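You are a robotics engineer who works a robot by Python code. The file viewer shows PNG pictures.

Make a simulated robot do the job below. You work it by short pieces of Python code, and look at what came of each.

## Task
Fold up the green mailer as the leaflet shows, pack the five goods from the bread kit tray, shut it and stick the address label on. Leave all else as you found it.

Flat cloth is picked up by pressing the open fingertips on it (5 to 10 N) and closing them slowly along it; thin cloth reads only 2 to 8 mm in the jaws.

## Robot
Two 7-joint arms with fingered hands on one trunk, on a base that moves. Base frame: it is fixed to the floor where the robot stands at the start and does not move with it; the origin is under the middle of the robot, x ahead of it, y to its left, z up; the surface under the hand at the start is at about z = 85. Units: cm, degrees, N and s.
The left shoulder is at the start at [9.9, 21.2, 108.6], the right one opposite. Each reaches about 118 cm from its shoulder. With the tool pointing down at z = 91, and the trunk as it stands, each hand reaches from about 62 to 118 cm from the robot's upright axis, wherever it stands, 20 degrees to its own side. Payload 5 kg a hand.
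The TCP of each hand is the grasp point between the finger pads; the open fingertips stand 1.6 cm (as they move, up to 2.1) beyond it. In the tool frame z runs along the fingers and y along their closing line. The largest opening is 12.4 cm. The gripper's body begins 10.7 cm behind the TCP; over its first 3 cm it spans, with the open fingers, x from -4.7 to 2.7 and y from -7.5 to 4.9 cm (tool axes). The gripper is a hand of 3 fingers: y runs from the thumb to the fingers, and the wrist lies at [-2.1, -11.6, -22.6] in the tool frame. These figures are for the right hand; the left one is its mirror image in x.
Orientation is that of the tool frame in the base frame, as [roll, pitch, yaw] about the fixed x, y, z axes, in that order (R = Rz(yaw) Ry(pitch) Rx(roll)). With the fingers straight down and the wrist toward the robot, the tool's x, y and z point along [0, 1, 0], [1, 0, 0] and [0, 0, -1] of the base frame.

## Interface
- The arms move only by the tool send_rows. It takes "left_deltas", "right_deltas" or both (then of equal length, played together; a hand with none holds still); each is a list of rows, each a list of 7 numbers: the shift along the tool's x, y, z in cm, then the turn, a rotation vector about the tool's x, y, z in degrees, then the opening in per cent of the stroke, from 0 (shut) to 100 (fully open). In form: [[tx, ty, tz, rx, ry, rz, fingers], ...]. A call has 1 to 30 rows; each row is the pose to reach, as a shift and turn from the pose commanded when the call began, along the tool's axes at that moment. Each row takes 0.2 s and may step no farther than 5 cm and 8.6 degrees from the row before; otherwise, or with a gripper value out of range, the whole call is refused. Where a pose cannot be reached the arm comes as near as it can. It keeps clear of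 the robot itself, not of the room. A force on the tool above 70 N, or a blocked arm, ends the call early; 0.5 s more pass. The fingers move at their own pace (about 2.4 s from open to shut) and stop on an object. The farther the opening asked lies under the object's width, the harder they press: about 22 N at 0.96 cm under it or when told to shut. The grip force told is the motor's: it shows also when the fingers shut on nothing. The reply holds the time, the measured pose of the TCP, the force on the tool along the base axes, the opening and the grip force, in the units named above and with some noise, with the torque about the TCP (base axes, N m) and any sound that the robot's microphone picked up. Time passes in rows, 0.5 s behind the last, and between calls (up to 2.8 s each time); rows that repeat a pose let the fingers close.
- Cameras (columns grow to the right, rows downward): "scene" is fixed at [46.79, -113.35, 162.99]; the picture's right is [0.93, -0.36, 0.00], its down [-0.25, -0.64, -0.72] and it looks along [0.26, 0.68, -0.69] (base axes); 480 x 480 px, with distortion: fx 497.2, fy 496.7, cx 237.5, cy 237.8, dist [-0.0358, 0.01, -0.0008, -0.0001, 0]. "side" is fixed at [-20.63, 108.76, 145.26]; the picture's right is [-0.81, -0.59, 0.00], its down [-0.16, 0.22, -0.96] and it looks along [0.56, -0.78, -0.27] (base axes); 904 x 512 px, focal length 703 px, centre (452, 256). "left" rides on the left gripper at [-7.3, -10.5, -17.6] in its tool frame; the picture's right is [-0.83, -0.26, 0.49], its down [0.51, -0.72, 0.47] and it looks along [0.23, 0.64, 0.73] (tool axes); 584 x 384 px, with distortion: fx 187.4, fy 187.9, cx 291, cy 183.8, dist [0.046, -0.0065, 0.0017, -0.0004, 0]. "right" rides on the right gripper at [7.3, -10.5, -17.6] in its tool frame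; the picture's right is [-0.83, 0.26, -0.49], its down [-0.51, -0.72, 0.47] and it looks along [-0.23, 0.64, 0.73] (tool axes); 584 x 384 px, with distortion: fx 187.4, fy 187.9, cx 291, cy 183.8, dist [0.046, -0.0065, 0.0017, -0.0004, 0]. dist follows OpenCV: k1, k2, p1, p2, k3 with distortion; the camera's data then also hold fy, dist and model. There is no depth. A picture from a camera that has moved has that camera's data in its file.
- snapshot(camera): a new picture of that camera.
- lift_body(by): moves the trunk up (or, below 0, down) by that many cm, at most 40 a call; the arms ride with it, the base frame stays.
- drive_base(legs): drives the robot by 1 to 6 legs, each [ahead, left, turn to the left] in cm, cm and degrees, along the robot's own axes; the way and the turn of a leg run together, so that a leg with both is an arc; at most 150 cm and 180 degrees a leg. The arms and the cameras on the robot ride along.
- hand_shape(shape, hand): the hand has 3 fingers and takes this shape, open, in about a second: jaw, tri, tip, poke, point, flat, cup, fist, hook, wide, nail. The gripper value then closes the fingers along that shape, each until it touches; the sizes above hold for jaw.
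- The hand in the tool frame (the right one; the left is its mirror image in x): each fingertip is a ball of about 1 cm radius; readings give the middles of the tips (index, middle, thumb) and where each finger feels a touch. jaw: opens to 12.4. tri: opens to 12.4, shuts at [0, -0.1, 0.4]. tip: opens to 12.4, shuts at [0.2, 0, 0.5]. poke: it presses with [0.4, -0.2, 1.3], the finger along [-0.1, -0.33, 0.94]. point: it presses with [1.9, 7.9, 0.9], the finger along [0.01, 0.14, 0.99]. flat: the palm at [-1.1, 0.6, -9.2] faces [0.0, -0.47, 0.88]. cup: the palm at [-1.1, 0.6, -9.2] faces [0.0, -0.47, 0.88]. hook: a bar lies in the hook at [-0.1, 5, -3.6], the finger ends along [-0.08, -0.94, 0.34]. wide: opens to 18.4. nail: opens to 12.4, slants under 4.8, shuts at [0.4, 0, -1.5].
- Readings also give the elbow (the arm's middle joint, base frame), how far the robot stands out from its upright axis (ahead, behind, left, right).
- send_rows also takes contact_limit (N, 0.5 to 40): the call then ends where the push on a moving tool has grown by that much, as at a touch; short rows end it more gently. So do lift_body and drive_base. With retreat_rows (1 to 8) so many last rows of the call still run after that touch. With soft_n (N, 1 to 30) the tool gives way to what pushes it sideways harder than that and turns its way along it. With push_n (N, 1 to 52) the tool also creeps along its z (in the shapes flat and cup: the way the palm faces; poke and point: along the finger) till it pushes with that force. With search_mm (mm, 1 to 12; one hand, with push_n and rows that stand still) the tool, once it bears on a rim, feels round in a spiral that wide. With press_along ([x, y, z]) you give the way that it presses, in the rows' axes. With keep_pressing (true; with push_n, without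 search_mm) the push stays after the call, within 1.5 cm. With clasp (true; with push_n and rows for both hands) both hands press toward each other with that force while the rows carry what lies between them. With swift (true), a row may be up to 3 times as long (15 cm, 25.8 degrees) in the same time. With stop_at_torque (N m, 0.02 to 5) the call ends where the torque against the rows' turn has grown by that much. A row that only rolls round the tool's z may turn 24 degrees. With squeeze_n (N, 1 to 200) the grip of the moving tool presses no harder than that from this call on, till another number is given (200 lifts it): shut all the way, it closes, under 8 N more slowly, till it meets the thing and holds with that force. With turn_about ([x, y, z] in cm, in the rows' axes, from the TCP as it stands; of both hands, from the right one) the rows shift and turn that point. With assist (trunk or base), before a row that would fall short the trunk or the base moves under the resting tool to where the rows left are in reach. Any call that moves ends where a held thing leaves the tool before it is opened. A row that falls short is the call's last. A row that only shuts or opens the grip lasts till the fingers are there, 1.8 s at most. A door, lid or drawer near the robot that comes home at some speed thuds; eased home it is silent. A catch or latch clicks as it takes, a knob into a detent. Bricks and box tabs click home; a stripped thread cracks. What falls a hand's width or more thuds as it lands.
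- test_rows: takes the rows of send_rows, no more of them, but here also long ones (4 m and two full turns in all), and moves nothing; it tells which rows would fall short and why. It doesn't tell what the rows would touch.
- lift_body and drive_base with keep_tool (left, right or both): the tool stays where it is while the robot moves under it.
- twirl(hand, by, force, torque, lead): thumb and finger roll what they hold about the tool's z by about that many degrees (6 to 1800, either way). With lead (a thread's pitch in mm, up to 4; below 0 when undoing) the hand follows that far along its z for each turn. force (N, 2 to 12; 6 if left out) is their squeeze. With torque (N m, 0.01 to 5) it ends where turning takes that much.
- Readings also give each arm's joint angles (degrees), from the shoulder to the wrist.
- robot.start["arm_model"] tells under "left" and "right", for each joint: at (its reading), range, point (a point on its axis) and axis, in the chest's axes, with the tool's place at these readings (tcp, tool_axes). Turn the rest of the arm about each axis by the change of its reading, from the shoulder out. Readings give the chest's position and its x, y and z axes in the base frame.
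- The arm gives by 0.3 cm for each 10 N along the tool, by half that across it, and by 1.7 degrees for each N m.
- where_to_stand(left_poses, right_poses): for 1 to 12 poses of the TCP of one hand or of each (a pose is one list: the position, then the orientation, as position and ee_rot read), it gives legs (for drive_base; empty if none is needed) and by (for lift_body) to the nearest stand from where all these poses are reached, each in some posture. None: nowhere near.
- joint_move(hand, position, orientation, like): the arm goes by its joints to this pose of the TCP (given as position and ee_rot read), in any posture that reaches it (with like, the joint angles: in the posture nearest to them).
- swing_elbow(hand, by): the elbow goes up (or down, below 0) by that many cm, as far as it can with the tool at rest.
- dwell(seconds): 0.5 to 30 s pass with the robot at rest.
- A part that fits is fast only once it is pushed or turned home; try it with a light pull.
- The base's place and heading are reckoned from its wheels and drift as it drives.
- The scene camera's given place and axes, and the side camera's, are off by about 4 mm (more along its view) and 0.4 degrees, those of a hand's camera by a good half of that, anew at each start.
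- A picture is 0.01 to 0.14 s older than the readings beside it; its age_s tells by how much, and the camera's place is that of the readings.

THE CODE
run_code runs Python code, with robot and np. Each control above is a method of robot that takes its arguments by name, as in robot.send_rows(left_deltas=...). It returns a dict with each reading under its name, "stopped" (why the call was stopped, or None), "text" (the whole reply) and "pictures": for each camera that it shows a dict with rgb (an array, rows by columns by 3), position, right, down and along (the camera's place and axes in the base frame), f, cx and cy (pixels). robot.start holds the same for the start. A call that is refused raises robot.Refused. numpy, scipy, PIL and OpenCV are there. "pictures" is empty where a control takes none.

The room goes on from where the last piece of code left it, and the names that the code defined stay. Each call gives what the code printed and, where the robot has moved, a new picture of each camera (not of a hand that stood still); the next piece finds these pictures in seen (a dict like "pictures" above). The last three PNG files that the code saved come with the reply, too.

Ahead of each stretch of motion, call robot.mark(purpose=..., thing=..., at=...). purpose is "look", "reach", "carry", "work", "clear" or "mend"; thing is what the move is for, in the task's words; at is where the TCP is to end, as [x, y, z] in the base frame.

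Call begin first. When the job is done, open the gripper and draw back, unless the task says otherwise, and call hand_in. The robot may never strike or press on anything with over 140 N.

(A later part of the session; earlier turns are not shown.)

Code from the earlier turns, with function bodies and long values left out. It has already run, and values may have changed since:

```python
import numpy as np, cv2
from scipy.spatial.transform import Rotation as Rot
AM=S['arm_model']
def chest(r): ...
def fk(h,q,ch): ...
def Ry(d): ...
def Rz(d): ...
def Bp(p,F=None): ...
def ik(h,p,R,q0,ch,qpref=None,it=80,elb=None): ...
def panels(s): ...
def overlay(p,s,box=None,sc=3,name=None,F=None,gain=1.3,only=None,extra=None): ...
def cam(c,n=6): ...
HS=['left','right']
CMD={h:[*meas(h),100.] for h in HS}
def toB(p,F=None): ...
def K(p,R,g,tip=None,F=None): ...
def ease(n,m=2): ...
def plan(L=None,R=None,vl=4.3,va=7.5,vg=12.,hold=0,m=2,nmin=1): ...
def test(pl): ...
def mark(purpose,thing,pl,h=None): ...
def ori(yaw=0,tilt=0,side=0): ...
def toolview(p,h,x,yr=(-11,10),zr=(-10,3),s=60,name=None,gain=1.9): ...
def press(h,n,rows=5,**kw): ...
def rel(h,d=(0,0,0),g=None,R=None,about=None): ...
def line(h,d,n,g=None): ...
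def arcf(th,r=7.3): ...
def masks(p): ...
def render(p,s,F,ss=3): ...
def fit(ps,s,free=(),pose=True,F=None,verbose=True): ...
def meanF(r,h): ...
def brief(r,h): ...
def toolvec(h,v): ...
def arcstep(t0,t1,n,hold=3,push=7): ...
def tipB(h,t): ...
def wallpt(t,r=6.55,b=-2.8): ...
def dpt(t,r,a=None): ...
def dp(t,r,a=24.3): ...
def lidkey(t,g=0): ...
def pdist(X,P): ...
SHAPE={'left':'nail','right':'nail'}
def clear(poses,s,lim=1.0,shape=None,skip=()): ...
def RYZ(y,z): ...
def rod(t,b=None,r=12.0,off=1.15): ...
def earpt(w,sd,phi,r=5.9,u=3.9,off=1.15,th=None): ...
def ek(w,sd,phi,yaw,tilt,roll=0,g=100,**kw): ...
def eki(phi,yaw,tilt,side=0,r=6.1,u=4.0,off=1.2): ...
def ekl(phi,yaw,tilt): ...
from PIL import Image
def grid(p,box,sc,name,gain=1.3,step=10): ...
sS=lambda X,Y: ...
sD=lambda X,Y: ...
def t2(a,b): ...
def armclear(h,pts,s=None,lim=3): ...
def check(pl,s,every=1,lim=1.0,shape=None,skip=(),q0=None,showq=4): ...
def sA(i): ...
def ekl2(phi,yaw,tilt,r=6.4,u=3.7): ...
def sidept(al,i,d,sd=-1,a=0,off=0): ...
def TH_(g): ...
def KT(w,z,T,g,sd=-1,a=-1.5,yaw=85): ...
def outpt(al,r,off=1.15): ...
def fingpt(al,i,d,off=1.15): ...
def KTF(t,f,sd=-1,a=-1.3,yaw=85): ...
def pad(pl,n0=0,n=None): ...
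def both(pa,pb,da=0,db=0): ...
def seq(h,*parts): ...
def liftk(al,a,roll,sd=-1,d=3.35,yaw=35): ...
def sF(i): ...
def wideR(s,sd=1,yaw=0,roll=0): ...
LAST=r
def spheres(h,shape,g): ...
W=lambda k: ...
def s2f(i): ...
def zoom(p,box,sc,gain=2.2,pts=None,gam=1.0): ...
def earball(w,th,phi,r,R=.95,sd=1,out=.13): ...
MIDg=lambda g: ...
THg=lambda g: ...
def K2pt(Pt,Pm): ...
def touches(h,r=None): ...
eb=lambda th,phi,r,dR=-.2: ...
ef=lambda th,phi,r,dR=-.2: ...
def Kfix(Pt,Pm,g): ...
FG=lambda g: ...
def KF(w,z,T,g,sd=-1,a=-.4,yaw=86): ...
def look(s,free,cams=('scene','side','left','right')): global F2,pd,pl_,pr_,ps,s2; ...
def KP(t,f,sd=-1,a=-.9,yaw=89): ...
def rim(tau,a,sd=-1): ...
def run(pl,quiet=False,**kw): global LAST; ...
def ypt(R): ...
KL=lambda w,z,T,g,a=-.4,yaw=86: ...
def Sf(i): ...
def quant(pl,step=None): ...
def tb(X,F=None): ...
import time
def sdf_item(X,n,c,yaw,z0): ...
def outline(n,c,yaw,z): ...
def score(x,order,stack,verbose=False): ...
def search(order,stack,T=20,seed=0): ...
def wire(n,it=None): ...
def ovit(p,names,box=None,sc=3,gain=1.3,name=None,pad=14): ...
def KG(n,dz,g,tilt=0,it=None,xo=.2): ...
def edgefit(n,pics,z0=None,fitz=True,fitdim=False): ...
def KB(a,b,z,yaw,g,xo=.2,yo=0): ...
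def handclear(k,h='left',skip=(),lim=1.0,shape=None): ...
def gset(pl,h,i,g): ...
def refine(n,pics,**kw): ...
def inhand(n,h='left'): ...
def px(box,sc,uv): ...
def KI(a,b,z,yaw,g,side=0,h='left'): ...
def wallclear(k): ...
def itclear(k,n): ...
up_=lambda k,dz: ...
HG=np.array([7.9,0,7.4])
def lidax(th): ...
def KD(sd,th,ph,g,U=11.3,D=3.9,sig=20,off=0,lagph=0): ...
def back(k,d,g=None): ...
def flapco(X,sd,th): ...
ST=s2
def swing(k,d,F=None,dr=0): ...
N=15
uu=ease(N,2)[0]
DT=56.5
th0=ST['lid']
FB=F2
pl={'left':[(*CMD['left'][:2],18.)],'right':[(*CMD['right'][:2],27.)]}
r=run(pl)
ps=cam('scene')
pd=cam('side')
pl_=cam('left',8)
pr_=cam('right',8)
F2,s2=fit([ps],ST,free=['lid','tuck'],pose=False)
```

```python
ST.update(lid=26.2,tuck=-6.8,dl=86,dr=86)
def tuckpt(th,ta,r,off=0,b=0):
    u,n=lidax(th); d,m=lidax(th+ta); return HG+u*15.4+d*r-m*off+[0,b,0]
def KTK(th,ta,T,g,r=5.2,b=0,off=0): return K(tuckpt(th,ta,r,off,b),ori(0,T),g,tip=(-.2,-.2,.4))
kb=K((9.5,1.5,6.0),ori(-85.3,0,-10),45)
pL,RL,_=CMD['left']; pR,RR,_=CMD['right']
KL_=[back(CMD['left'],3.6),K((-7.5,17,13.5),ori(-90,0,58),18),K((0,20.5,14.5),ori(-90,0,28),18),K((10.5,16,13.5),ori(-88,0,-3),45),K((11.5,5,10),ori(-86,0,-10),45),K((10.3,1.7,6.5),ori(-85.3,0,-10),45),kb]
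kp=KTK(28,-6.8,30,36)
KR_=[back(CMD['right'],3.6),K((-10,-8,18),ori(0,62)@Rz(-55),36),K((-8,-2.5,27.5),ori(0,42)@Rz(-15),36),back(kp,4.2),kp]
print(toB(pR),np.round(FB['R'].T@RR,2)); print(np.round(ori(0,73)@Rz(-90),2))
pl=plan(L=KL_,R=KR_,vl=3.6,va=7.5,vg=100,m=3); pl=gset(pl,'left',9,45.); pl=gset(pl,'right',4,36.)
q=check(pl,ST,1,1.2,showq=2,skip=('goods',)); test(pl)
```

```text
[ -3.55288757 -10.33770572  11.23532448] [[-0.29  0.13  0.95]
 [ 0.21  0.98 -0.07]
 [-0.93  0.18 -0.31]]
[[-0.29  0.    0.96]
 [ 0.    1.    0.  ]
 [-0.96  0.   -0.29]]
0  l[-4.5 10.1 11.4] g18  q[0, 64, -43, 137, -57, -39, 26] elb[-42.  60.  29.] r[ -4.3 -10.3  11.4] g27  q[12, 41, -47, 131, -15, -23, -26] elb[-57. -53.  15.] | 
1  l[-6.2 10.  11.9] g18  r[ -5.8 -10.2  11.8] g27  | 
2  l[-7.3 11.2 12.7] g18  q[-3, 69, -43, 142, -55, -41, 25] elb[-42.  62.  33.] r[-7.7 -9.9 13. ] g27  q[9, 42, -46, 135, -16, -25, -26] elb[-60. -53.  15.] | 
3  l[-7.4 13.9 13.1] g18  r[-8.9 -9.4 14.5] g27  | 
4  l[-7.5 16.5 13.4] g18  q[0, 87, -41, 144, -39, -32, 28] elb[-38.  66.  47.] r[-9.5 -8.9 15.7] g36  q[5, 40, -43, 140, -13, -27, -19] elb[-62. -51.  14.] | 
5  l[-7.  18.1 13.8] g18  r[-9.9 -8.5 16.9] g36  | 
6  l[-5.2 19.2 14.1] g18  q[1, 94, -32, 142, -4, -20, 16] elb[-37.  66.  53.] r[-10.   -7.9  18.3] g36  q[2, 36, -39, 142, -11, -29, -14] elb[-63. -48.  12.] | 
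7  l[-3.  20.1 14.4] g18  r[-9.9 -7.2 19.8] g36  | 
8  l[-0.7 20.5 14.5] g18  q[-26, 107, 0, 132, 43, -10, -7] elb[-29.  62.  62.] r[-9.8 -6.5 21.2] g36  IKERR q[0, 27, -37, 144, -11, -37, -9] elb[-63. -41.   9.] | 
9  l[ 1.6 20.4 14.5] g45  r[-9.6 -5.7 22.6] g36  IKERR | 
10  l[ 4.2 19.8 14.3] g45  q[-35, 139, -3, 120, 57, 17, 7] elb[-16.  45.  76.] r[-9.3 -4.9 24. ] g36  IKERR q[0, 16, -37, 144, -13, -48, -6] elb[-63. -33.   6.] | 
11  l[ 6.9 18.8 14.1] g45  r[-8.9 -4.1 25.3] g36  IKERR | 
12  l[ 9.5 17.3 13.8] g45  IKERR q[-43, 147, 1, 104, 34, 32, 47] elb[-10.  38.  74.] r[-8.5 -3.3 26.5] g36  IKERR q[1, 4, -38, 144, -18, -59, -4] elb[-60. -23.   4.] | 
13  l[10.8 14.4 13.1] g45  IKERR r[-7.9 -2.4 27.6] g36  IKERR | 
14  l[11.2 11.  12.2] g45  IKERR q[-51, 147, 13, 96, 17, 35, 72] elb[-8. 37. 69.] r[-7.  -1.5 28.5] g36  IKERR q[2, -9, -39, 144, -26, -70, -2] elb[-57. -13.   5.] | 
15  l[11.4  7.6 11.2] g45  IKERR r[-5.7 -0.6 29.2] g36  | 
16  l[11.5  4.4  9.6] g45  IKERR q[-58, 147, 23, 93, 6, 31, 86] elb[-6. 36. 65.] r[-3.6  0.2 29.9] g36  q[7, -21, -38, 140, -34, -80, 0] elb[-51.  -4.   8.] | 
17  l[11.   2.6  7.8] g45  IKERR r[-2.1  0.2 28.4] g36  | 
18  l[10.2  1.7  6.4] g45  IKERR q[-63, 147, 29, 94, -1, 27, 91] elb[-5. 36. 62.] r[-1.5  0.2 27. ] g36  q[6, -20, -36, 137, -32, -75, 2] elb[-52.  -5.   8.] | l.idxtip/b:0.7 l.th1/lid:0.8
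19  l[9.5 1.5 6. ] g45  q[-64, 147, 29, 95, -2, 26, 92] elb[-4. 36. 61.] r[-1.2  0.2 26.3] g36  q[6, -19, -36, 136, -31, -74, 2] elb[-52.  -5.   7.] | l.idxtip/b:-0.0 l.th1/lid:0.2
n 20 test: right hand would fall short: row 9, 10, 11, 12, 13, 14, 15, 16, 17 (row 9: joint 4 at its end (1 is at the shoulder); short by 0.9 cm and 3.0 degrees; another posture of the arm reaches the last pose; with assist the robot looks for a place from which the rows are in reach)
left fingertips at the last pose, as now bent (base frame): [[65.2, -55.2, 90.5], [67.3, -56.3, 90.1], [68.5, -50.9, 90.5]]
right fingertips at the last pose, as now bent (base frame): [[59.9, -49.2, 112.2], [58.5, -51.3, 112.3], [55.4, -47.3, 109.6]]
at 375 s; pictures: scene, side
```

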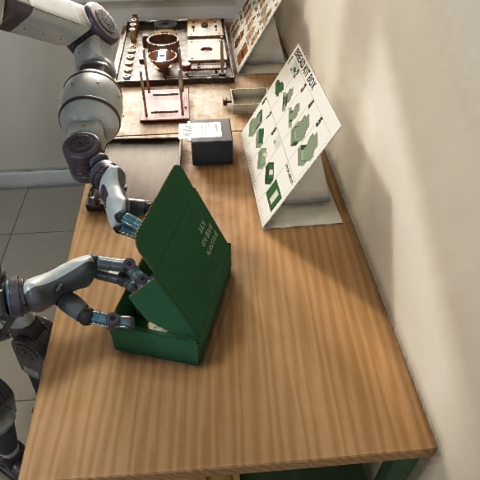

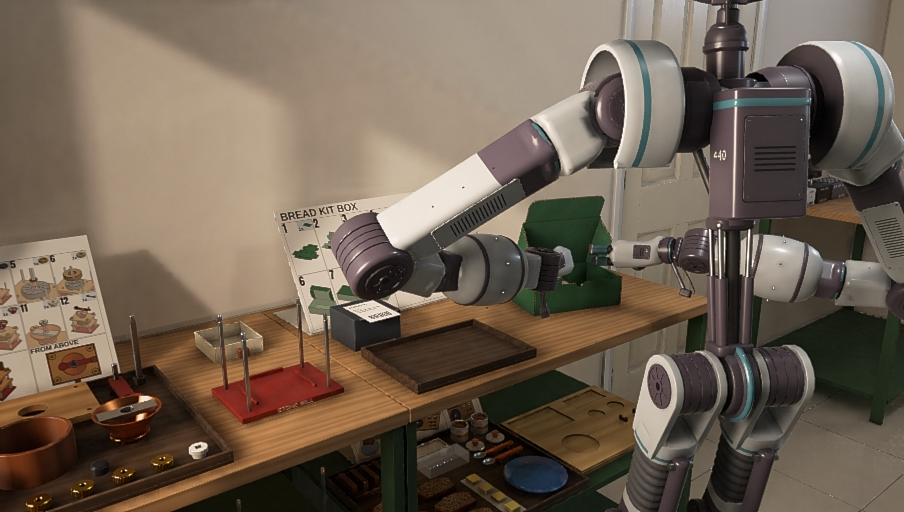

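```python
def evalpath(h,rows,s,lim=1.0,q0=None,skipn=0,skipe=2):
    ch=chest(LAST); q=np.array(q0 if q0 is not None else LAST[h+'_joint angles'],float); rg=np.array(AM[h]['range']); c=0; pn=[P for k,P in panels(s).items() if k in('f','b','lid','tuck','dl','dr','tl','tr','sl','sr')]
    for i,(p,R,g) in enumerate(rows):
        q1,ep,er,pts=ik(h,p,R,q,ch,it=6); dq=np.abs(q1-q); q=q1
        c+=(dq**2).sum()/400+5*ep+er+(np.maximum(0,6-np.minimum(q-rg[:,0],rg[:,1]-q))**2).sum()/20+.15
        if skipn<=i<len(rows)-skipe:
            nn,X,rr=spheres(h,SHAPE[h],g); Xb=(p+X@R.T-FB['o'])@FB['R']; d=min((pdist(Xb,P)-rr-.15).min() for P in pn); d=min(d,(Xb[:,2]-rr).min()); c+=8*max(0,lim-d)**2+4*max(0,lim-d)
    return c,q
def optkeys(h,keys,free,s,T=25,sig=(1.5,8),seed=0,qt=None,lim=1.3,**kw):
    rng=np.random.default_rng(seed); arg='L' if h=='left' else 'R'
    def f(ks):
        c,q=evalpath(h,plan(**{arg:ks},vg=100,**kw)[h],s,lim); return c+(np.abs(q-qt).sum()/15 if qt is not None else 0),q
    best=list(keys); cb,qb=f(best); t0=time.time(); n=0; c0=cb
    while time.time()-t0<T:
        ks=list(best); sc=rng.choice([.4,1,1.6])
        for i in rng.choice(free,size=rng.integers(1,3),replace=False):
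            p,R,g=ks[i]; ks[i]=(p+rng.normal(0,sig[0]*sc,3),Rot.from_rotvec(np.radians(rng.normal(0,sig[1]*sc,3))).as_matrix()@R,g)
        c,q=f(ks); n+=1
        if c<cb: best,cb,qb=ks,c,q
    print(h,n,'tries',round(c0,1),'->',round(cb,1),qb.round(0)); return best
kb=K((9.5,1.5,5.8),ori(-85.3,0,-13),45)
KL_=[back(CMD['left'],3.2),K((-6.5,14,16),ori(-100,0,45),18),K((-1,19,18),ori(-105,0,15),18),K((10.5,16,15),ori(-98,0,-8),45),K((11.5,5,10),ori(-88,0,-13),45),K((10.3,1.7,6.3),ori(-85.3,0,-13),45),kb]
KL_=optkeys('left',KL_,[1,2,3,4],ST,T=25,qt=np.array([50,40,-40,95,85,-80,-35]),vl=3.6,va=7.5,m=3)
KR_=[back(CMD['right'],3.2),K((-8,-11,18),ori(0,50)@Rz(-80),36),K((-7,-7,27),ori(0,30)@Rz(-45),36),back(kp,4.0),kp]
KR_=optkeys('right',KR_,[1,2],ST,T=25,vl=3.6,va=7.5,m=3)
```

```text
left 92 tries 39.0 -> 32.8 [ 56.  45. -58.  92.  94. -68. -38.]
right 116 tries 98.6 -> 11.7 [ 40.  13. -59. 136. -18. -97.  47.]
at 375 s; pictures: none, as the robot has not moved
```

```python
pl=plan(L=KL_,R=KR_,vl=3.6,va=7.5,vg=100,m=3); pl=gset(pl,'left',10,45.); pl=gset(pl,'right',4,36.)
q=check(pl,ST,1,1.2,showq=2,skip=('goods',)); test(pl)
N=14; uu=ease(N,2)[0]
fold=[KTK(28+3*x,-6.8+84.8*x,30+58*x,0) for x in uu]
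sv={h:list(CMD[h]) for h in HS}; CMD['left']=list(kb)
q2=check({'right':fold},lambda i:dict(ST,lid=28+3*uu[i],tuck=-6.8+84.8*uu[i]),2,1.5,showq=2,q0=q,skip=('goods',)); CMD.update(sv)
```

```text
0  l[-4.2 10.2 11.3] g18  q[0, 64, -43, 137, -57, -39, 26] elb[-42.  60.  29.] r[ -4.4 -10.3  11.4] g27  q[12, 41, -47, 131, -15, -23, -26] elb[-57. -53.  15.] | 
1  l[-5.4 10.1 11.6] g18  r[ -6.1 -10.2  11.9] g27  | 
2  l[-6.7 10.1 12.6] g18  q[-2, 66, -44, 141, -57, -41, 25] elb[-42.  61.  30.] r[-7.4 -9.1 13.7] g27  q[10, 43, -48, 135, -17, -23, -27] elb[-59. -53.  15.] | 
3  l[-6.7 10.4 13.4] g18  r[-8.  -7.3 15.5] g27  | 
4  l[-6.7 10.8 13.9] g18  q[3, 75, -44, 143, -42, -35, 22] elb[-39.  64.  37.] r[-8.4 -5.5 17. ] g36  q[14, 45, -52, 134, -19, -11, -31] elb[-57. -55.  17.] | 
5  l[-6.7 11.2 14.2] g18  r[-8.7 -3.7 18.5] g36  | 
6  l[-6.6 11.6 14.6] g18  q[11, 82, -46, 144, -24, -26, 15] elb[-37.  65.  43.] r[-8.9 -2.  20. ] g36  q[22, 46, -57, 132, -20, 0, -34] elb[-53. -56.  18.] | 
7  l[-6.6 12.1 14.9] g18  r[-9.1 -0.3 21.6] g36  | 
8  l[-6.6 12.6 15.3] g18  q[23, 87, -51, 143, 10, -18, -7] elb[-36.  65.  47.] r[-9.2  1.2 24.2] g36  q[32, 46, -64, 131, -22, 8, -34] elb[-47. -57.  20.] | 
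9  l[-6.6 13.2 15.7] g18  r[-7.8  0.1 27. ] g36  | 
10  l[-6.5 13.8 16.2] g45  q[33, 89, -54, 140, 62, -19, -48] elb[-36.  65.  49.] r[-5.7 -1.5 28.8] g36  q[41, 49, -66, 137, -15, -9, -27] elb[-43. -59.  24.] | 
11  l[-6.2 14.7 16.8] g45  r[-3.7 -3.1 30.2] g36  | 
12  l[-5.5 15.8 17.3] g45  q[37, 89, -52, 136, 92, -28, -65] elb[-36.  65.  50.] r[-1.8 -4.7 31.3] g36  q[50, 49, -67, 140, -5, -27, -22] elb[-39. -60.  28.] | 
13  l[-4.6 16.8 17.9] g45  r[ 0.1 -6.1 32.3] g36  | 
14  l[-3.4 17.9 18.4] g45  q[41, 86, -49, 129, 107, -40, -69] elb[-35.  65.  48.] r[ 1.8 -7.5 33.2] g36  q[58, 46, -66, 140, 7, -44, -18] elb[-35. -59.  30.] | l.midtip/dl:1.0
15  l[-1.7 18.7 18.8] g45  r[ 3.3 -8.7 33.9] g36  | l.midtip/dl:1.1
16  l[ 0.6 18.7 18.1] g45  q[44, 79, -47, 120, 109, -51, -66] elb[-32.  63.  44.] r[ 4.4 -9.5 34.4] g36  q[63, 42, -64, 138, 16, -59, -13] elb[-31. -58.  32.] | l.mid1/lid:1.1 l.mid1/dl:1.1
17  l[ 2.7 18.4 16.8] g45  r[ 4.5 -9.5 34.5] g36  | l.idx2/lid:0.8 l.idx2/tuck:1.1 l.idx2/dl:0.9
18  l[ 4.7 18.1 15.3] g45  q[47, 73, -49, 114, 104, -55, -62] elb[-28.  61.  40.] r[ 4.1 -9.  34.4] g36  q[63, 37, -61, 138, 17, -71, -3] elb[-28. -54.  30.] | l.idx2/lid:0.5 l.idx2/dl:0.5
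19  l[ 6.6 17.7 13.8] g45  r[ 3.4 -8.2 34.3] g36  | l.idxtip/lid:0.5 l.idxtip/dl:0.5
20  l[ 8.5 17.3 12.2] g45  q[49, 67, -51, 107, 99, -58, -59] elb[-25.  58.  37.] r[ 2.8 -7.3 34.1] g36  q[59, 31, -58, 139, 12, -81, 9] elb[-27. -50.  26.] | l.idxtip/lid:0.8 l.idxtip/dl:0.8
21  l[10.3 16.5 10.7] g45  r[ 2.  -6.4 33.9] g36  | 
22  l[11.4 14.6 10.2] g45  q[53, 60, -53, 100, 95, -64, -54] elb[-21.  55.  35.] r[ 1.2 -5.4 33.6] g36  q[55, 25, -57, 139, 6, -89, 19] elb[-26. -46.  23.] | 
23  l[11.7 12.1 10.1] g45  r[ 0.4 -4.4 33.3] g36  | 
24  l[11.9  9.7 10.1] g45  q[57, 53, -56, 97, 94, -69, -49] elb[-18.  50.  33.] r[-0.4 -3.4 33. ] g36  q[51, 19, -56, 140, -2, -96, 29] elb[-27. -41.  19.] | 
25  l[12.1  7.2 10.1] g45  r[-1.2 -2.3 32.5] g36  | 
26  l[12.1  4.7  9.9] g45  q[60, 46, -58, 92, 95, -73, -45] elb[-14.  46.  32.] r[-2.1 -1.2 31.9] g36  q[46, 14, -57, 140, -11, -101, 38] elb[-28. -36.  16.] | 
27  l[11.5  2.9  8.4] g45  r[-3.  -0.1 30.8] g36  | 
28  l[10.8  2.   7. ] g45  q[57, 45, -58, 91, 95, -69, -39] elb[-15.  45.  30.] r[-2.6  0.2 28.5] g36  q[41, 12, -59, 138, -18, -101, 46] elb[-31. -34.  13.] | l.idxtip/b:1.2
29  l[10.   1.6  6.1] g45  r[-1.7  0.2 27. ] g36  | l.idxtip/b:0.5 l.th1/lid:0.7
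30  l[9.5 1.5 5.8] g45  q[56, 45, -58, 92, 94, -67, -38] elb[-15.  45.  29.] r[-1.2  0.2 26.3] g36  q[40, 13, -59, 136, -18, -97, 47] elb[-32. -35.  13.] | l.idxtip/b:-0.1 l.th1/lid:0.2
n 31 test: every row is in reach
left fingertips at the last pose, as now bent (base frame): [[65.2, -55.2, 90.3], [67.2, -56.3, 89.8], [68.5, -50.8, 90.3]]
right fingertips at the last pose, as now bent (base frame): [[59.9, -49.2, 112.2], [58.5, -51.3, 112.3], [55.4, -47.3, 109.6]]
0  r[-1.5  0.2 26.2] g0  q[39, 14, -60, 136, -20, -95, 48] elb[-33. -36.  12.] | r.thtip/tuck:-0.4
2  r[-2.6  0.2 25.6] g0  q[37, 18, -65, 137, -31, -89, 52] elb[-36. -38.  12.] | r.thtip/tuck:-0.4
4  r[-3.7  0.2 24.6] g0  q[33, 21, -70, 137, -45, -81, 59] elb[-39. -40.  11.] | r.th1/tuck:-0.4
6  r[-4.6  0.2 23.4] g0  q[31, 24, -74, 134, -60, -75, 68] elb[-42. -42.  11.] | r.th1/tuck:-0.5
8  r[-5.2  0.2 22. ] g0  q[29, 26, -77, 129, -75, -71, 79] elb[-44. -43.  11.] | r.th1/tuck:-0.6
10  r[-5.5  0.2 20.5] g0  q[29, 27, -80, 122, -89, -71, 90] elb[-44. -44.  11.] | r.th1/tuck:-0.7
12  r[-5.4  0.2 19.4] g0  q[30, 27, -82, 116, -100, -74, 98] elb[-44. -44.  11.] | r.th1/tuck:-0.8
13  r[-5.3  0.2 19.1] g0 r.arm0/table:3.0 q[30, 27, -82, 115, -102, -75, 100] elb[-43. -43.  11.] | r.th1/tuck:-0.8
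at 375 s; pictures: scene, side
```

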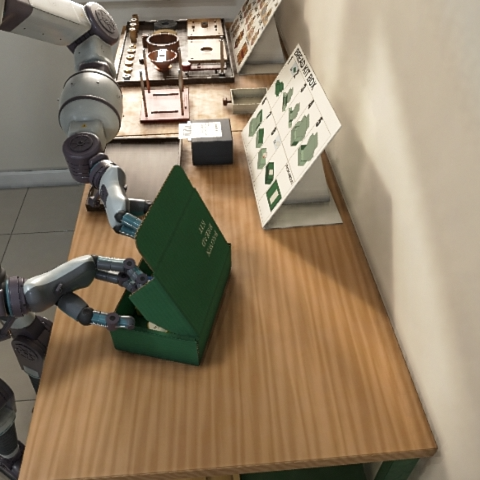

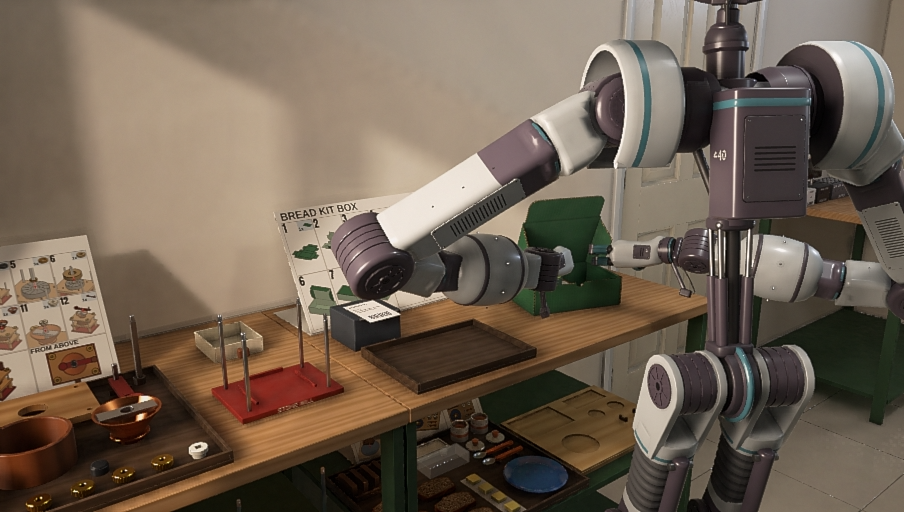

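```python
kp=KTK(28,-6.8,40,36)
KR_=[back(CMD['right'],3.2),K((-8,-6,15.5),ori(0,72)@Rz(-40),36),K((-7.5,-.5,22),ori(0,61)@Rz(-4),36),K((-5.2,.2,28.6),ori(0,45),36),back(kp,2.6),kp]
print(evalpath('right',plan(R=KR_,vl=3.6,va=7.5,vg=100,m=3)['right'],ST,1.3))
KL2=list(KL_); KL2[2]=(KL_[2][0]+FB['R']@[0,.9,-.5],KL_[2][1],18.); KL2[3]=(KL_[3][0]+FB['R']@[.6,1.0,0],KL_[3][1],18.)
print(evalpath('left',plan(L=KL2,vl=3.6,va=7.5,vg=100,m=3)['left'],ST,1.3))
pl=plan(L=KL2,R=KR_,vl=3.6,va=7.5,vg=100,m=3); n=len(pl['left']); pl=gset(pl,'left',n-10,45.); pl=gset(pl,'right',4,36.)
q=check(pl,ST,1,1.2,showq=2,skip=('goods',)); test(pl)
```

```text
(np.float64(31.37072613443928), array([ -5.18083317, -22.76915244, -34.12683665, 136.4752412 ,
       -30.51763436, -54.1262612 ,  -4.46475268]))
(np.float64(29.13655970659261), array([ 55.86563613,  44.85335053, -57.76960973,  92.24406648,
        93.69209033, -67.66249506, -38.15969993]))
0  l[-4.5 10.2 11.4] g18  q[-1, 64, -43, 137, -57, -39, 26] elb[-42.  61.  29.] r[ -4.2 -10.3  11.4] g27  q[13, 41, -48, 131, -15, -23, -26] elb[-57. -53.  15.] | 
1  l[-6.2 10.  11.9] g18  r[ -5.5 -10.2  11.8] g27  | 
2  l[-6.7 10.3 13.2] g18  q[-1, 69, -44, 142, -52, -39, 24] elb[-41.  62.  32.] r[-7.  -9.8 12.7] g27  q[9, 42, -46, 134, -17, -24, -26] elb[-59. -52.  15.] | 
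3  l[-6.7 10.8 13.9] g18  r[-7.4 -9.2 13.4] g27  | 
4  l[-6.6 11.4 14.5] g18  q[8, 80, -45, 144, -29, -28, 18] elb[-38.  65.  41.] r[-7.6 -8.6 13.7] g36  q[1, 36, -40, 134, -20, -17, -20] elb[-64. -48.  12.] | 
5  l[-6.6 12.  15. ] g18  r[-7.8 -8.1 14.1] g36  | 
6  l[-6.6 12.7 15.5] g18  q[25, 87, -52, 142, 19, -17, -14] elb[-36.  65.  48.] r[-7.9 -7.6 14.4] g36  q[-5, 29, -34, 133, -21, -11, -17] elb[-68. -42.  10.] | 
7  l[-6.5 13.7 16.1] g18  r[-8.  -7.  14.7] g36  | 
8  l[-6.1 15.  16.8] g18  q[35, 89, -53, 138, 82, -23, -61] elb[-36.  65.  50.] r[-8.  -6.4 15.2] g36  q[-10, 21, -31, 131, -21, -5, -14] elb[-71. -35.   8.] | 
9  l[-5.  16.8 17.4] g18  r[-8.  -5.7 15.8] g36  | 
10  l[-3.4 18.6 18. ] g18  q[40, 87, -49, 128, 108, -40, -71] elb[-35.  65.  49.] r[-8.  -4.9 16.4] g36  q[-14, 12, -28, 131, -20, -2, -12] elb[-73. -28.   8.] | 
11  l[-0.6 19.6 18.2] g18  r[-7.9 -4.1 17.1] g36  | 
12  l[ 2.5 19.4 16.7] g18  q[44, 77, -47, 117, 108, -53, -66] elb[-31.  63.  43.] r[-7.9 -3.2 17.8] g36  q[-18, 3, -28, 131, -19, -2, -11] elb[-75. -20.   8.] | 
13  l[ 5.5 19.  14.8] g45  r[-7.8 -2.4 18.7] g36  | 
14  l[ 8.3 18.4 12.7] g45  q[48, 68, -49, 107, 101, -58, -61] elb[-26.  59.  38.] r[-7.7 -1.6 19.7] g36  q[-22, -7, -29, 132, -19, -5, -11] elb[-76. -12.  10.] | 
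15  l[11.  17.5 10.7] g45  r[-7.6 -0.8 21.2] g36  | 
16  l[11.9 14.4 10.2] g45  q[54, 58, -53, 99, 96, -65, -54] elb[-21.  54.  34.] r[-7.3 -0.3 23.6] g36  q[-23, -16, -32, 137, -21, -17, -12] elb[-75.  -4.  12.] | 
17  l[12.  10.9 10.1] g45  r[-6.7  0.  26.2] g36  | 
18  l[12.1  7.3 10.1] g45  q[59, 50, -56, 94, 94, -71, -47] elb[-16.  48.  32.] r[-5.8  0.2 28.2] g36  q[-17, -23, -37, 141, -29, -40, -11] elb[-68.   1.  12.] | 
19  l[12.   3.9  9.5] g45  r[-4.3  0.2 28.5] g36  | 
20  l[11.1  2.4  7.6] g45  q[58, 45, -57, 91, 95, -70, -40] elb[-15.  45.  30.] r[-2.4  0.2 27.9] g36  q[-5, -23, -36, 139, -32, -57, -5] elb[-60.  -1.   9.] | 
21  l[10.2  1.7  6.2] g45  r[-1.6  0.2 26.9] g36  | l.idxtip/b:0.7 l.th1/lid:0.9
22  l[9.5 1.5 5.8] g45  q[56, 45, -58, 92, 94, -68, -38] elb[-15.  45.  29.] r[-1.3  0.2 26.3] g36  q[-5, -22, -34, 136, -31, -54, -4] elb[-60.  -2.   9.] | l.idxtip/b:-0.1 l.th1/lid:0.2
n 23 test: every row is in reach
left fingertips at the last pose, as now bent (base frame): [[65.2, -55.2, 90.3], [67.2, -56.3, 89.8], [68.5, -50.8, 90.3]]
right fingertips at the last pose, as now bent (base frame): [[59.7, -49.0, 112.6], [58.3, -51.1, 112.7], [55.6, -47.4, 109.2]]
at 375 s; pictures: scene, side
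```

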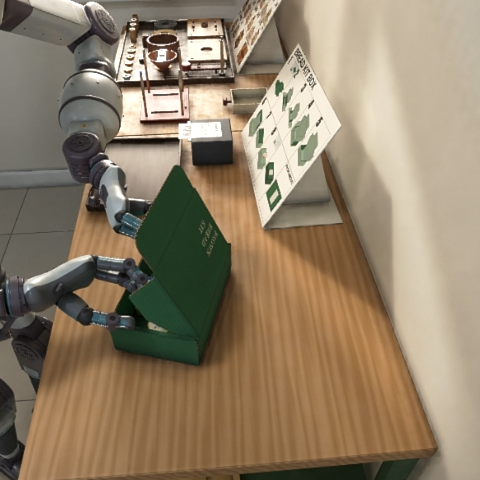

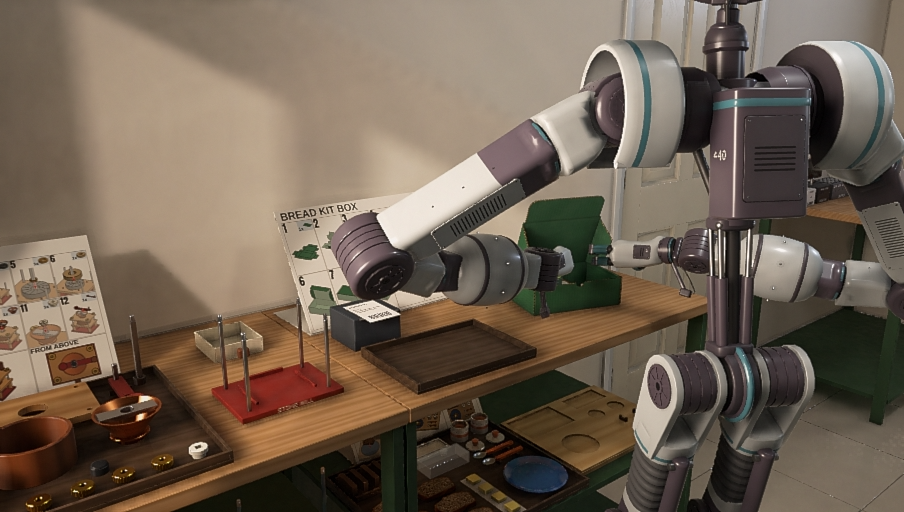

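```python
ch=chest(LAST); qa=ik('right',*back(CMD['right'],3.2)[:2],LAST['right_joint angles'],ch)[0]
kpre=back(kp,3.5)
for qz in ([40,13,-59,136,-18,-97,47],[45,30,-70,138,-20,-95,65],[30,5,-50,138,-25,-85,30]):
    qb=ik('right',kpre[0],kpre[1],qz,ch)[0]; ks=[back(CMD['right'],3.2)]
    for x in (.25,.5,.75):
        p,R,_,_=fk('right',qa+(qb-qa)*x,ch); ks.append((p,R,36.))
    ks+=[kpre,kp]; rows=plan(R=ks,vl=3.6,va=7.5,vg=100,m=3)['right']
    print(qb.round(0),[toB(k[0]).round(1).tolist() for k in ks],len(rows),evalpath('right',rows,ST,1.3))
```

```text
[ 39.  16. -64. 140. -30. -93.  49.] [[-6.6, -10.1, 12.2], [-4.0, -7.7, 15.0], [-2.6, -5.0, 18.9], [-2.5, -2.3, 23.7], [-3.6, 0.2, 29.0], [-1.3, 0.2, 26.3]] 17 (np.float64(241.08052218007447), array([  1.104337  , -14.46004918, -37.23507465, 136.47553581,
       -33.21493392, -59.91668004,   6.59967088]))
[ 50.  20. -73. 140. -25. -99.  60.] [[-6.6, -10.1, 12.2], [-3.8, -7.3, 14.9], [-2.5, -4.4, 18.9], [-2.5, -1.8, 23.8], [-3.6, 0.2, 29.0], [-1.3, 0.2, 26.3]] 17 (np.float64(242.5336668722631), array([  2.2077625 , -13.06569824, -37.85137084, 136.47558163,
       -33.53186697, -60.95117891,   8.40501541]))
[ 24.   7. -53. 140. -34. -84.  34.] [[-6.6, -10.1, 12.2], [-4.2, -7.4, 15.3], [-2.9, -4.7, 19.3], [-2.7, -2.2, 24.0], [-3.6, 0.2, 29.0], [-1.3, 0.2, 26.3]] 16 (np.float64(209.16441431772586), array([ -0.43999859, -16.44814154, -36.40549262, 136.47546875,
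       -32.69676998, -58.47182613,   4.00555687]))
at 375 s; pictures: none, as the robot has not moved
```

```python
KR_=[back(CMD['right'],3.0),K((-6.2,-14,15.5),ori(88,0,-55),27),K((-3,-16,23),ori(80,0,-25),36),K((-.5,-10,31),ori(50,12,-5),36),K((-2.2,-2.5,31),ori(12,28),36),back(kp,2.8),kp]
print(evalpath('right',plan(R=KR_,vl=3.6,va=7.5,vg=100,m=3)['right'],ST,1.3))
KR2=optkeys('right',KR_,[1,2,3,4],ST,T=30,sig=(.9,5),qt=np.array([39,16,-62,136,-25,-92,49]),vl=3.6,va=7.5,m=3)
pl=plan(L=KL2,R=KR2,vl=3.6,va=7.5,vg=100,m=3); n=len(pl['left']); pl=gset(pl,'left',n-11,45.); pl=gset(pl,'right',8,36.)
q=check(pl,ST,1,1.2,showq=3,skip=('goods',)); test(pl)
```

```text
(np.float64(69.30542622633013), array([ 51.3938443 ,  21.93867857, -75.3583939 , 136.47689339,
       -24.77409209, -95.14969765,  65.0307987 ]))
right 99 tries 72.7 -> 13.4 [ 44.  20. -69. 136. -28. -91.  58.]
0  l[-4.3 10.2 11.3] g18  q[0, 64, -43, 137, -57, -39, 26] elb[-42.  60.  29.] r[ -4.4 -10.3  11.5] g27  q[12, 41, -48, 131, -15, -23, -26] elb[-57. -53.  15.] | 
1  l[-5.5 10.1 11.7] g18  r[ -6.1 -10.2  12.1] g27  | 
2  l[-6.7 10.1 12.7] g18  r[ -6.9 -10.8  12.1] g27  | 
3  l[-6.7 10.5 13.5] g18  q[1, 71, -44, 143, -48, -38, 23] elb[-40.  63.  34.] r[ -7.1 -11.8  12.1] g27  q[19, 47, -51, 137, -2, -36, -25] elb[-54. -57.  18.] | 
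4  l[-6.7 10.8 14. ] g18  r[ -7.2 -12.9  12. ] g27  | 
5  l[-6.6 11.3 14.4] g18  r[ -7.3 -14.1  12. ] g27  | 
6  l[-6.6 11.7 14.8] g18  q[12, 83, -46, 144, -20, -25, 13] elb[-37.  65.  44.] r[ -7.2 -15.6  12.4] g27  q[35, 49, -55, 139, 24, -59, -25] elb[-46. -59.  23.] | 
7  l[-6.6 12.2 15.1] g18  r[ -6.1 -16.8  15.5] g27  | 
8  l[-6.6 12.8 15.5] g18  r[ -5.1 -17.6  18.8] g36  | 
9  l[-6.5 13.4 15.9] g18  q[31, 88, -54, 141, 50, -17, -39] elb[-36.  65.  49.] r[ -4.2 -18.1  22.2] g36  q[53, 44, -54, 138, 43, -82, -29] elb[-36. -58.  28.] | 
10  l[-6.4 14.3 16.4] g18  r[ -3.7 -17.5  25.5] g36  | 
11  l[-5.8 15.5 16.9] g18  r[ -3.5 -16.6  27.8] g36  | 
12  l[-5.  16.9 17.4] g18  q[38, 89, -51, 134, 99, -31, -69] elb[-36.  65.  50.] r[ -3.3 -15.6  29.5] g36  q[56, 40, -45, 138, 48, -86, -12] elb[-32. -56.  28.] | 
13  l[-3.8 18.2 17.8] g18  r[ -3.2 -14.5  30.8] g36  | 
14  l[-2.3 19.4 18.2] g18  r[ -3.  -13.3  31.7] g36  | 
15  l[ 0.2 19.6 17.9] g18  q[43, 81, -47, 120, 111, -50, -68] elb[-32.  64.  45.] r[ -2.8 -12.   32.1] g36  q[54, 33, -41, 138, 44, -89, 8] elb[-30. -52.  25.] | 
16  l[ 2.5 19.4 16.7] g18  r[ -2.5 -10.   31.9] g36  | 
17  l[ 4.7 19.1 15.3] g18  r[-2.1 -7.6 31.3] g36  | 
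18  l[ 6.8 18.8 13.9] g18  q[47, 71, -49, 110, 103, -56, -62] elb[-27.  60.  39.] r[-1.8 -5.  30.5] g36  q[53, 23, -42, 133, 40, -96, 27] elb[-27. -44.  21.] | 
19  l[ 8.9 18.3 12.3] g45  r[-1.4 -2.3 29.7] g36  | 
20  l[10.9 17.6 10.8] g45  r[-1.1  0.2 28.8] g36  | 
21  l[11.8 15.5 10.2] g45  q[53, 60, -53, 100, 96, -64, -56] elb[-21.  55.  35.] r[-1.   1.1 28.5] g36  q[50, 14, -44, 129, 31, -100, 44] elb[-26. -37.  18.] | 
22  l[12.  12.9 10.1] g45  r[-1.4  1.  28.5] g36  | 
23  l[12.1 10.3 10.1] g45  r[-1.7  0.8 28.5] g36  | 
24  l[12.1  7.7 10.1] g45  q[59, 50, -57, 95, 94, -71, -47] elb[-16.  49.  32.] r[-2.1  0.7 28.5] g36  q[47, 16, -55, 138, 2, -98, 51] elb[-28. -39.  16.] | 
25  l[12.1  5.  10. ] g45  r[-2.5  0.5 28.5] g36  | 
26  l[11.6  3.   8.6] g45  r[-2.8  0.3 28.4] g36  | 
27  l[10.8  2.1  7. ] g45  q[58, 45, -58, 91, 95, -69, -39] elb[-15.  45.  30.] r[-3.   0.2 28.3] g36  q[44, 18, -69, 139, -28, -95, 56] elb[-31. -39.  15.] | 
28  l[10.1  1.6  6.1] g45  r[-1.9  0.2 27. ] g36  | l.idxtip/b:0.5 l.th1/lid:0.8
29  l[9.5 1.5 5.8] g45  q[56, 45, -58, 92, 94, -67, -38] elb[-15.  45.  29.] r[-1.3  0.2 26.3] g36  q[44, 20, -69, 136, -28, -91, 58] elb[-32. -40.  15.] | l.idxtip/b:-0.1 l.th1/lid:0.2
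n 30 test: every row is in reach
left fingertips at the last pose, as now bent (base frame): [[65.2, -55.2, 90.3], [67.2, -56.3, 89.8], [68.5, -50.8, 90.3]]
right fingertips at the last pose, as now bent (base frame): [[59.7, -49.0, 112.6], [58.3, -51.1, 112.7], [55.6, -47.4, 109.2]]
at 375 s; pictures: scene, side
```

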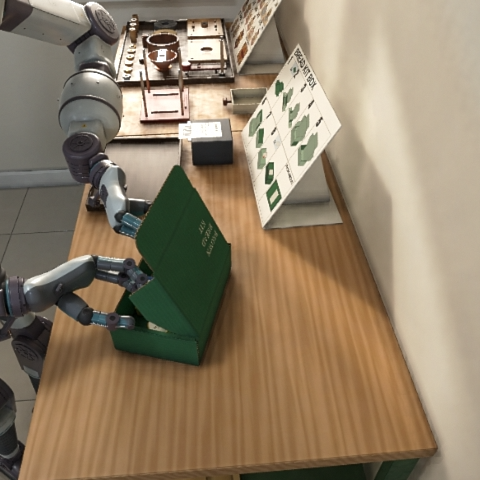

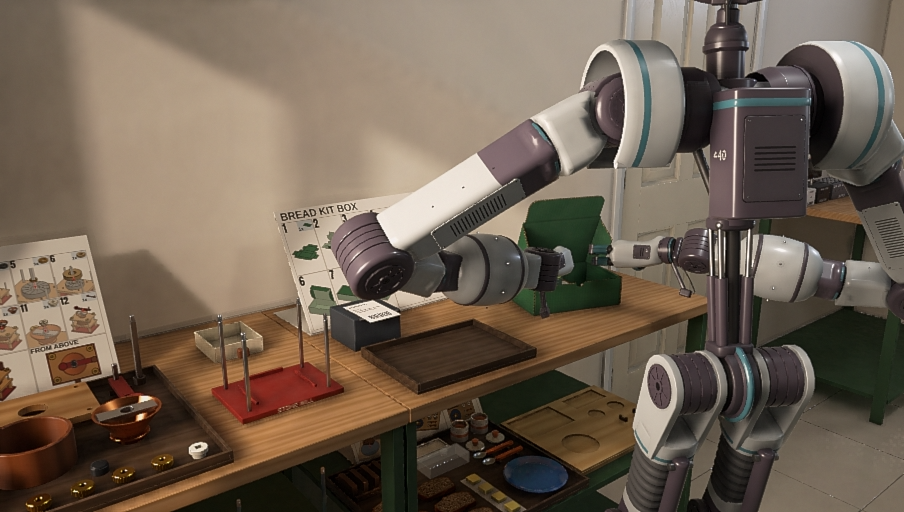

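```python
KL3=KL2[:-2]+[K((10.9,2.0,7.0),ori(-85.3,0,-13),45),K((10.1,1.5,5.8),ori(-85.3,0,-13),45)]
pl=plan(L=KL3,R=KR2,vl=3.6,va=7.5,vg=100,m=3); n=len(pl['left']); pl=gset(pl,'left',n-11,45.); pl=gset(pl,'right',8,36.)
mark('reach','tuck flap of the lid',pl,'right'); r=run(pl)
look(ST,['lid','tuck'])
overlay(ps,s2,(70,150,290,380),4,'a.png',F=F2,gain=1.5); overlay(pl_,s2,None,2,'b.png',F=F2,gain=1.6); overlay(pr_,s2,None,2,'c.png',F=F2,gain=1.6)
```

```text
t 382.2 stopped: None
left tcp [10.21  1.55  5.68] lag [ 0.11  0.05 -0.12] 0.2 F [ 0.2 -0.3 -0.2] w 7.92 gf 0.1 elb [-15.  45.  30.] q [58, 45, -61, 91, 96, -66, -39]
   tips [[-0.77, 5.08, 0.46], [1.58, 5.14, 0.56], [0.03, -5.21, 0.28]] box [[9.79, -3.58, 5.39], [12.05, -3.45, 4.76], [9.74, 6.74, 5.42]]
right tcp [-1.39  0.1  26.19] lag [-0.07 -0.1  -0.09] 0.1 F [-0.7 -0.6  0.2] w 4.43 gf 0.0 elb [-32. -40.  15.] q [43, 20, -68, 136, -28, -91, 58]
   tips [[0.91, 3.23, 0.59], [-1.63, 3.16, 0.27], [0.0, -3.32, 0.24]] box [[1.47, 1.0, 27.81], [1.21, -1.54, 28.01], [-3.78, 0.1, 23.88]]
   >> left joints allow a turn about the tool's z of: [140.0, -70.0]
   >> right joints allow a turn about the tool's z of: [90.0, -330.0]
shift [-0.15 -0.  ] turn 1.79 {'lid': np.float64(26.6), 'tuck': np.float64(-6.4)} cost 5604
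at 382 s; pictures: scene, right, left, side, a.png, b.png, c.png
```

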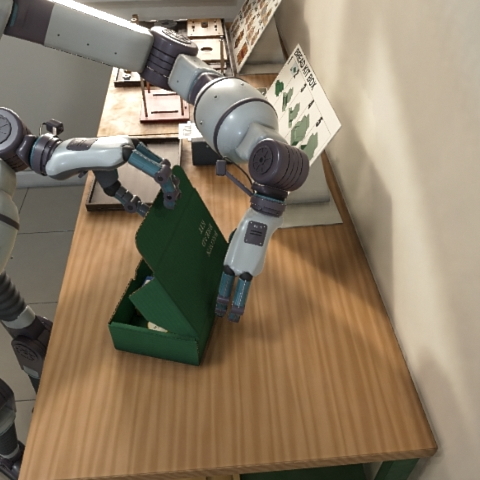

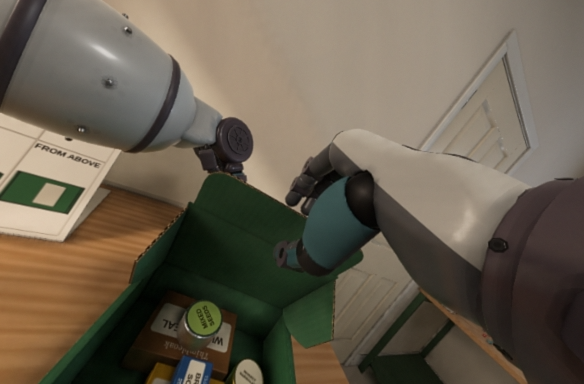

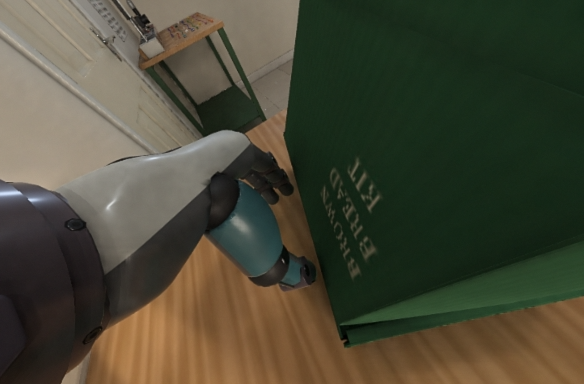

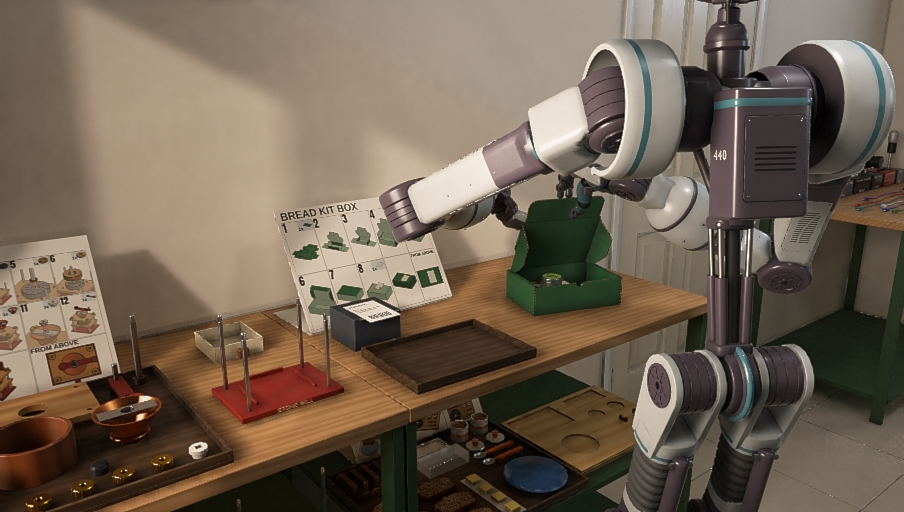

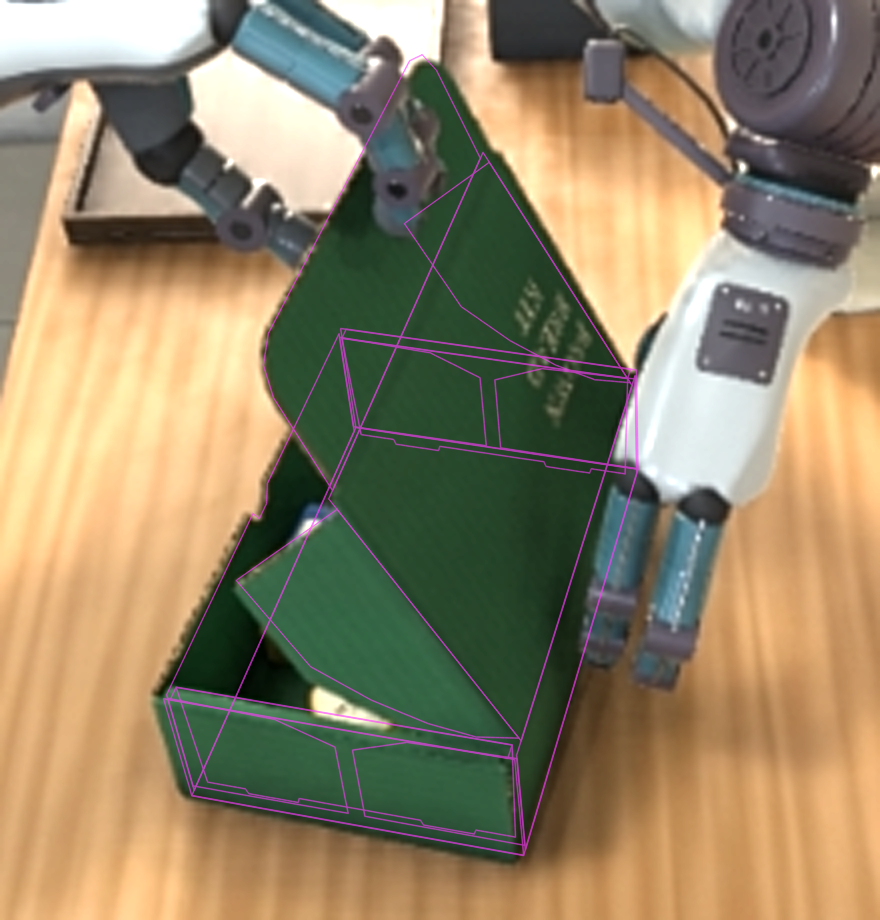

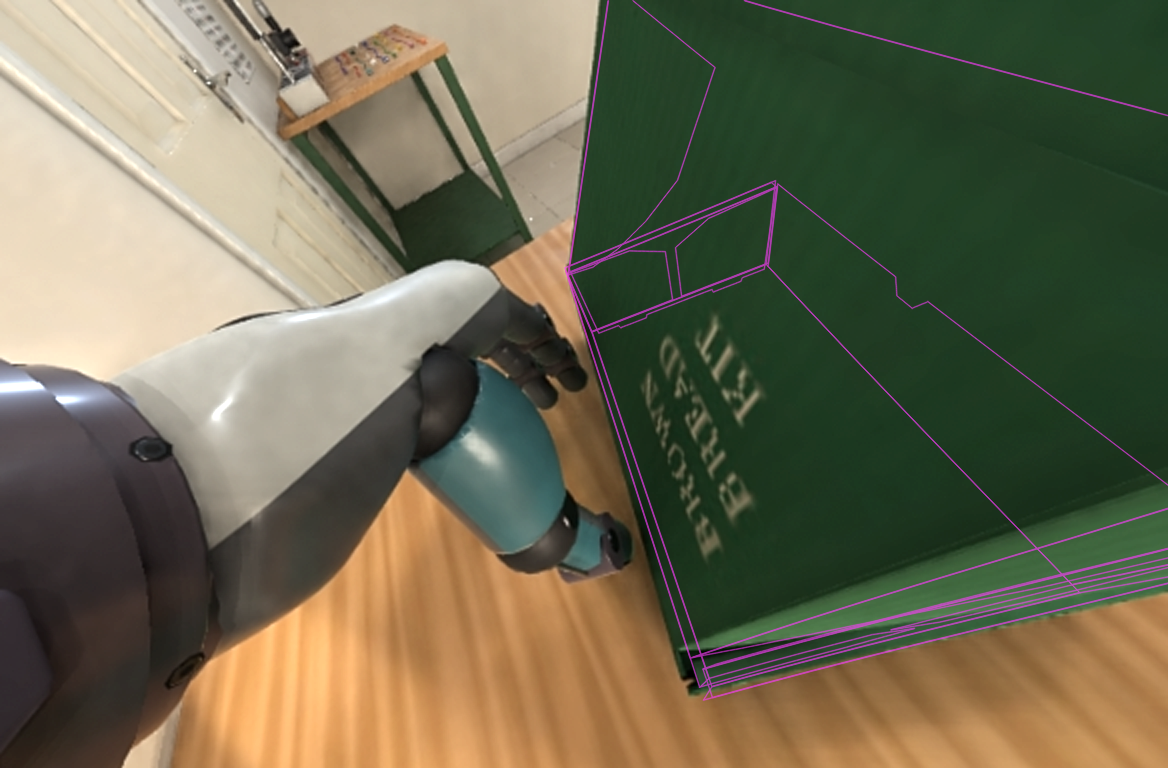

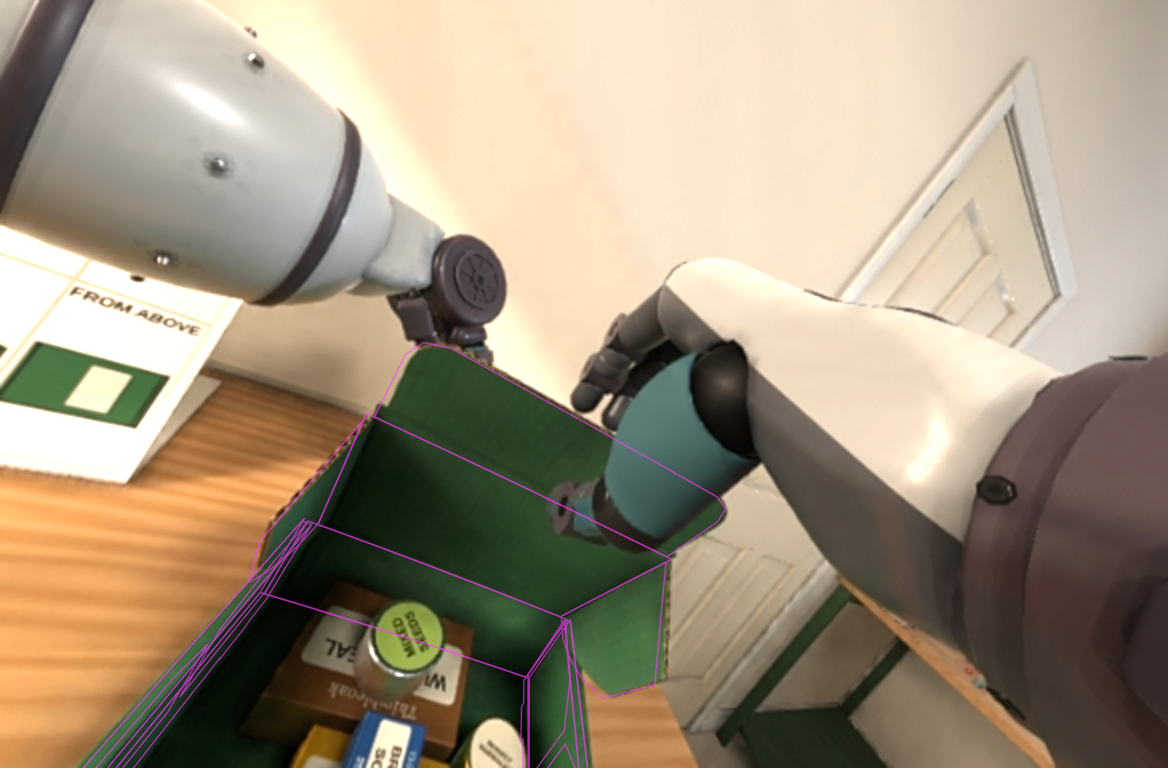

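```python
F2,s2=fit([ps,pd],ST,free=['lid','tuck','dl','dr'])
pl_=cam('left',20); pr_=cam('right',20)
Image.fromarray(zoom(pl_,(325,220,584,360),4,2.6)).save('a.png')
overlay(pl_,dict(s2),(270,100,584,370),3,'b.png',F=FB,gain=2.2)
Image.fromarray(zoom(pr_,(100,190,350,384),4,3.0)).save('c.png')
```

```text
shift [-0.1  -0.24] turn 0.32 {'lid': np.float64(24.9), 'tuck': np.float64(-4.0), 'dl': np.float64(86.0), 'dr': np.float64(85.4)} cost 188
at 382 s; pictures: a.png, b.png, c.png
```

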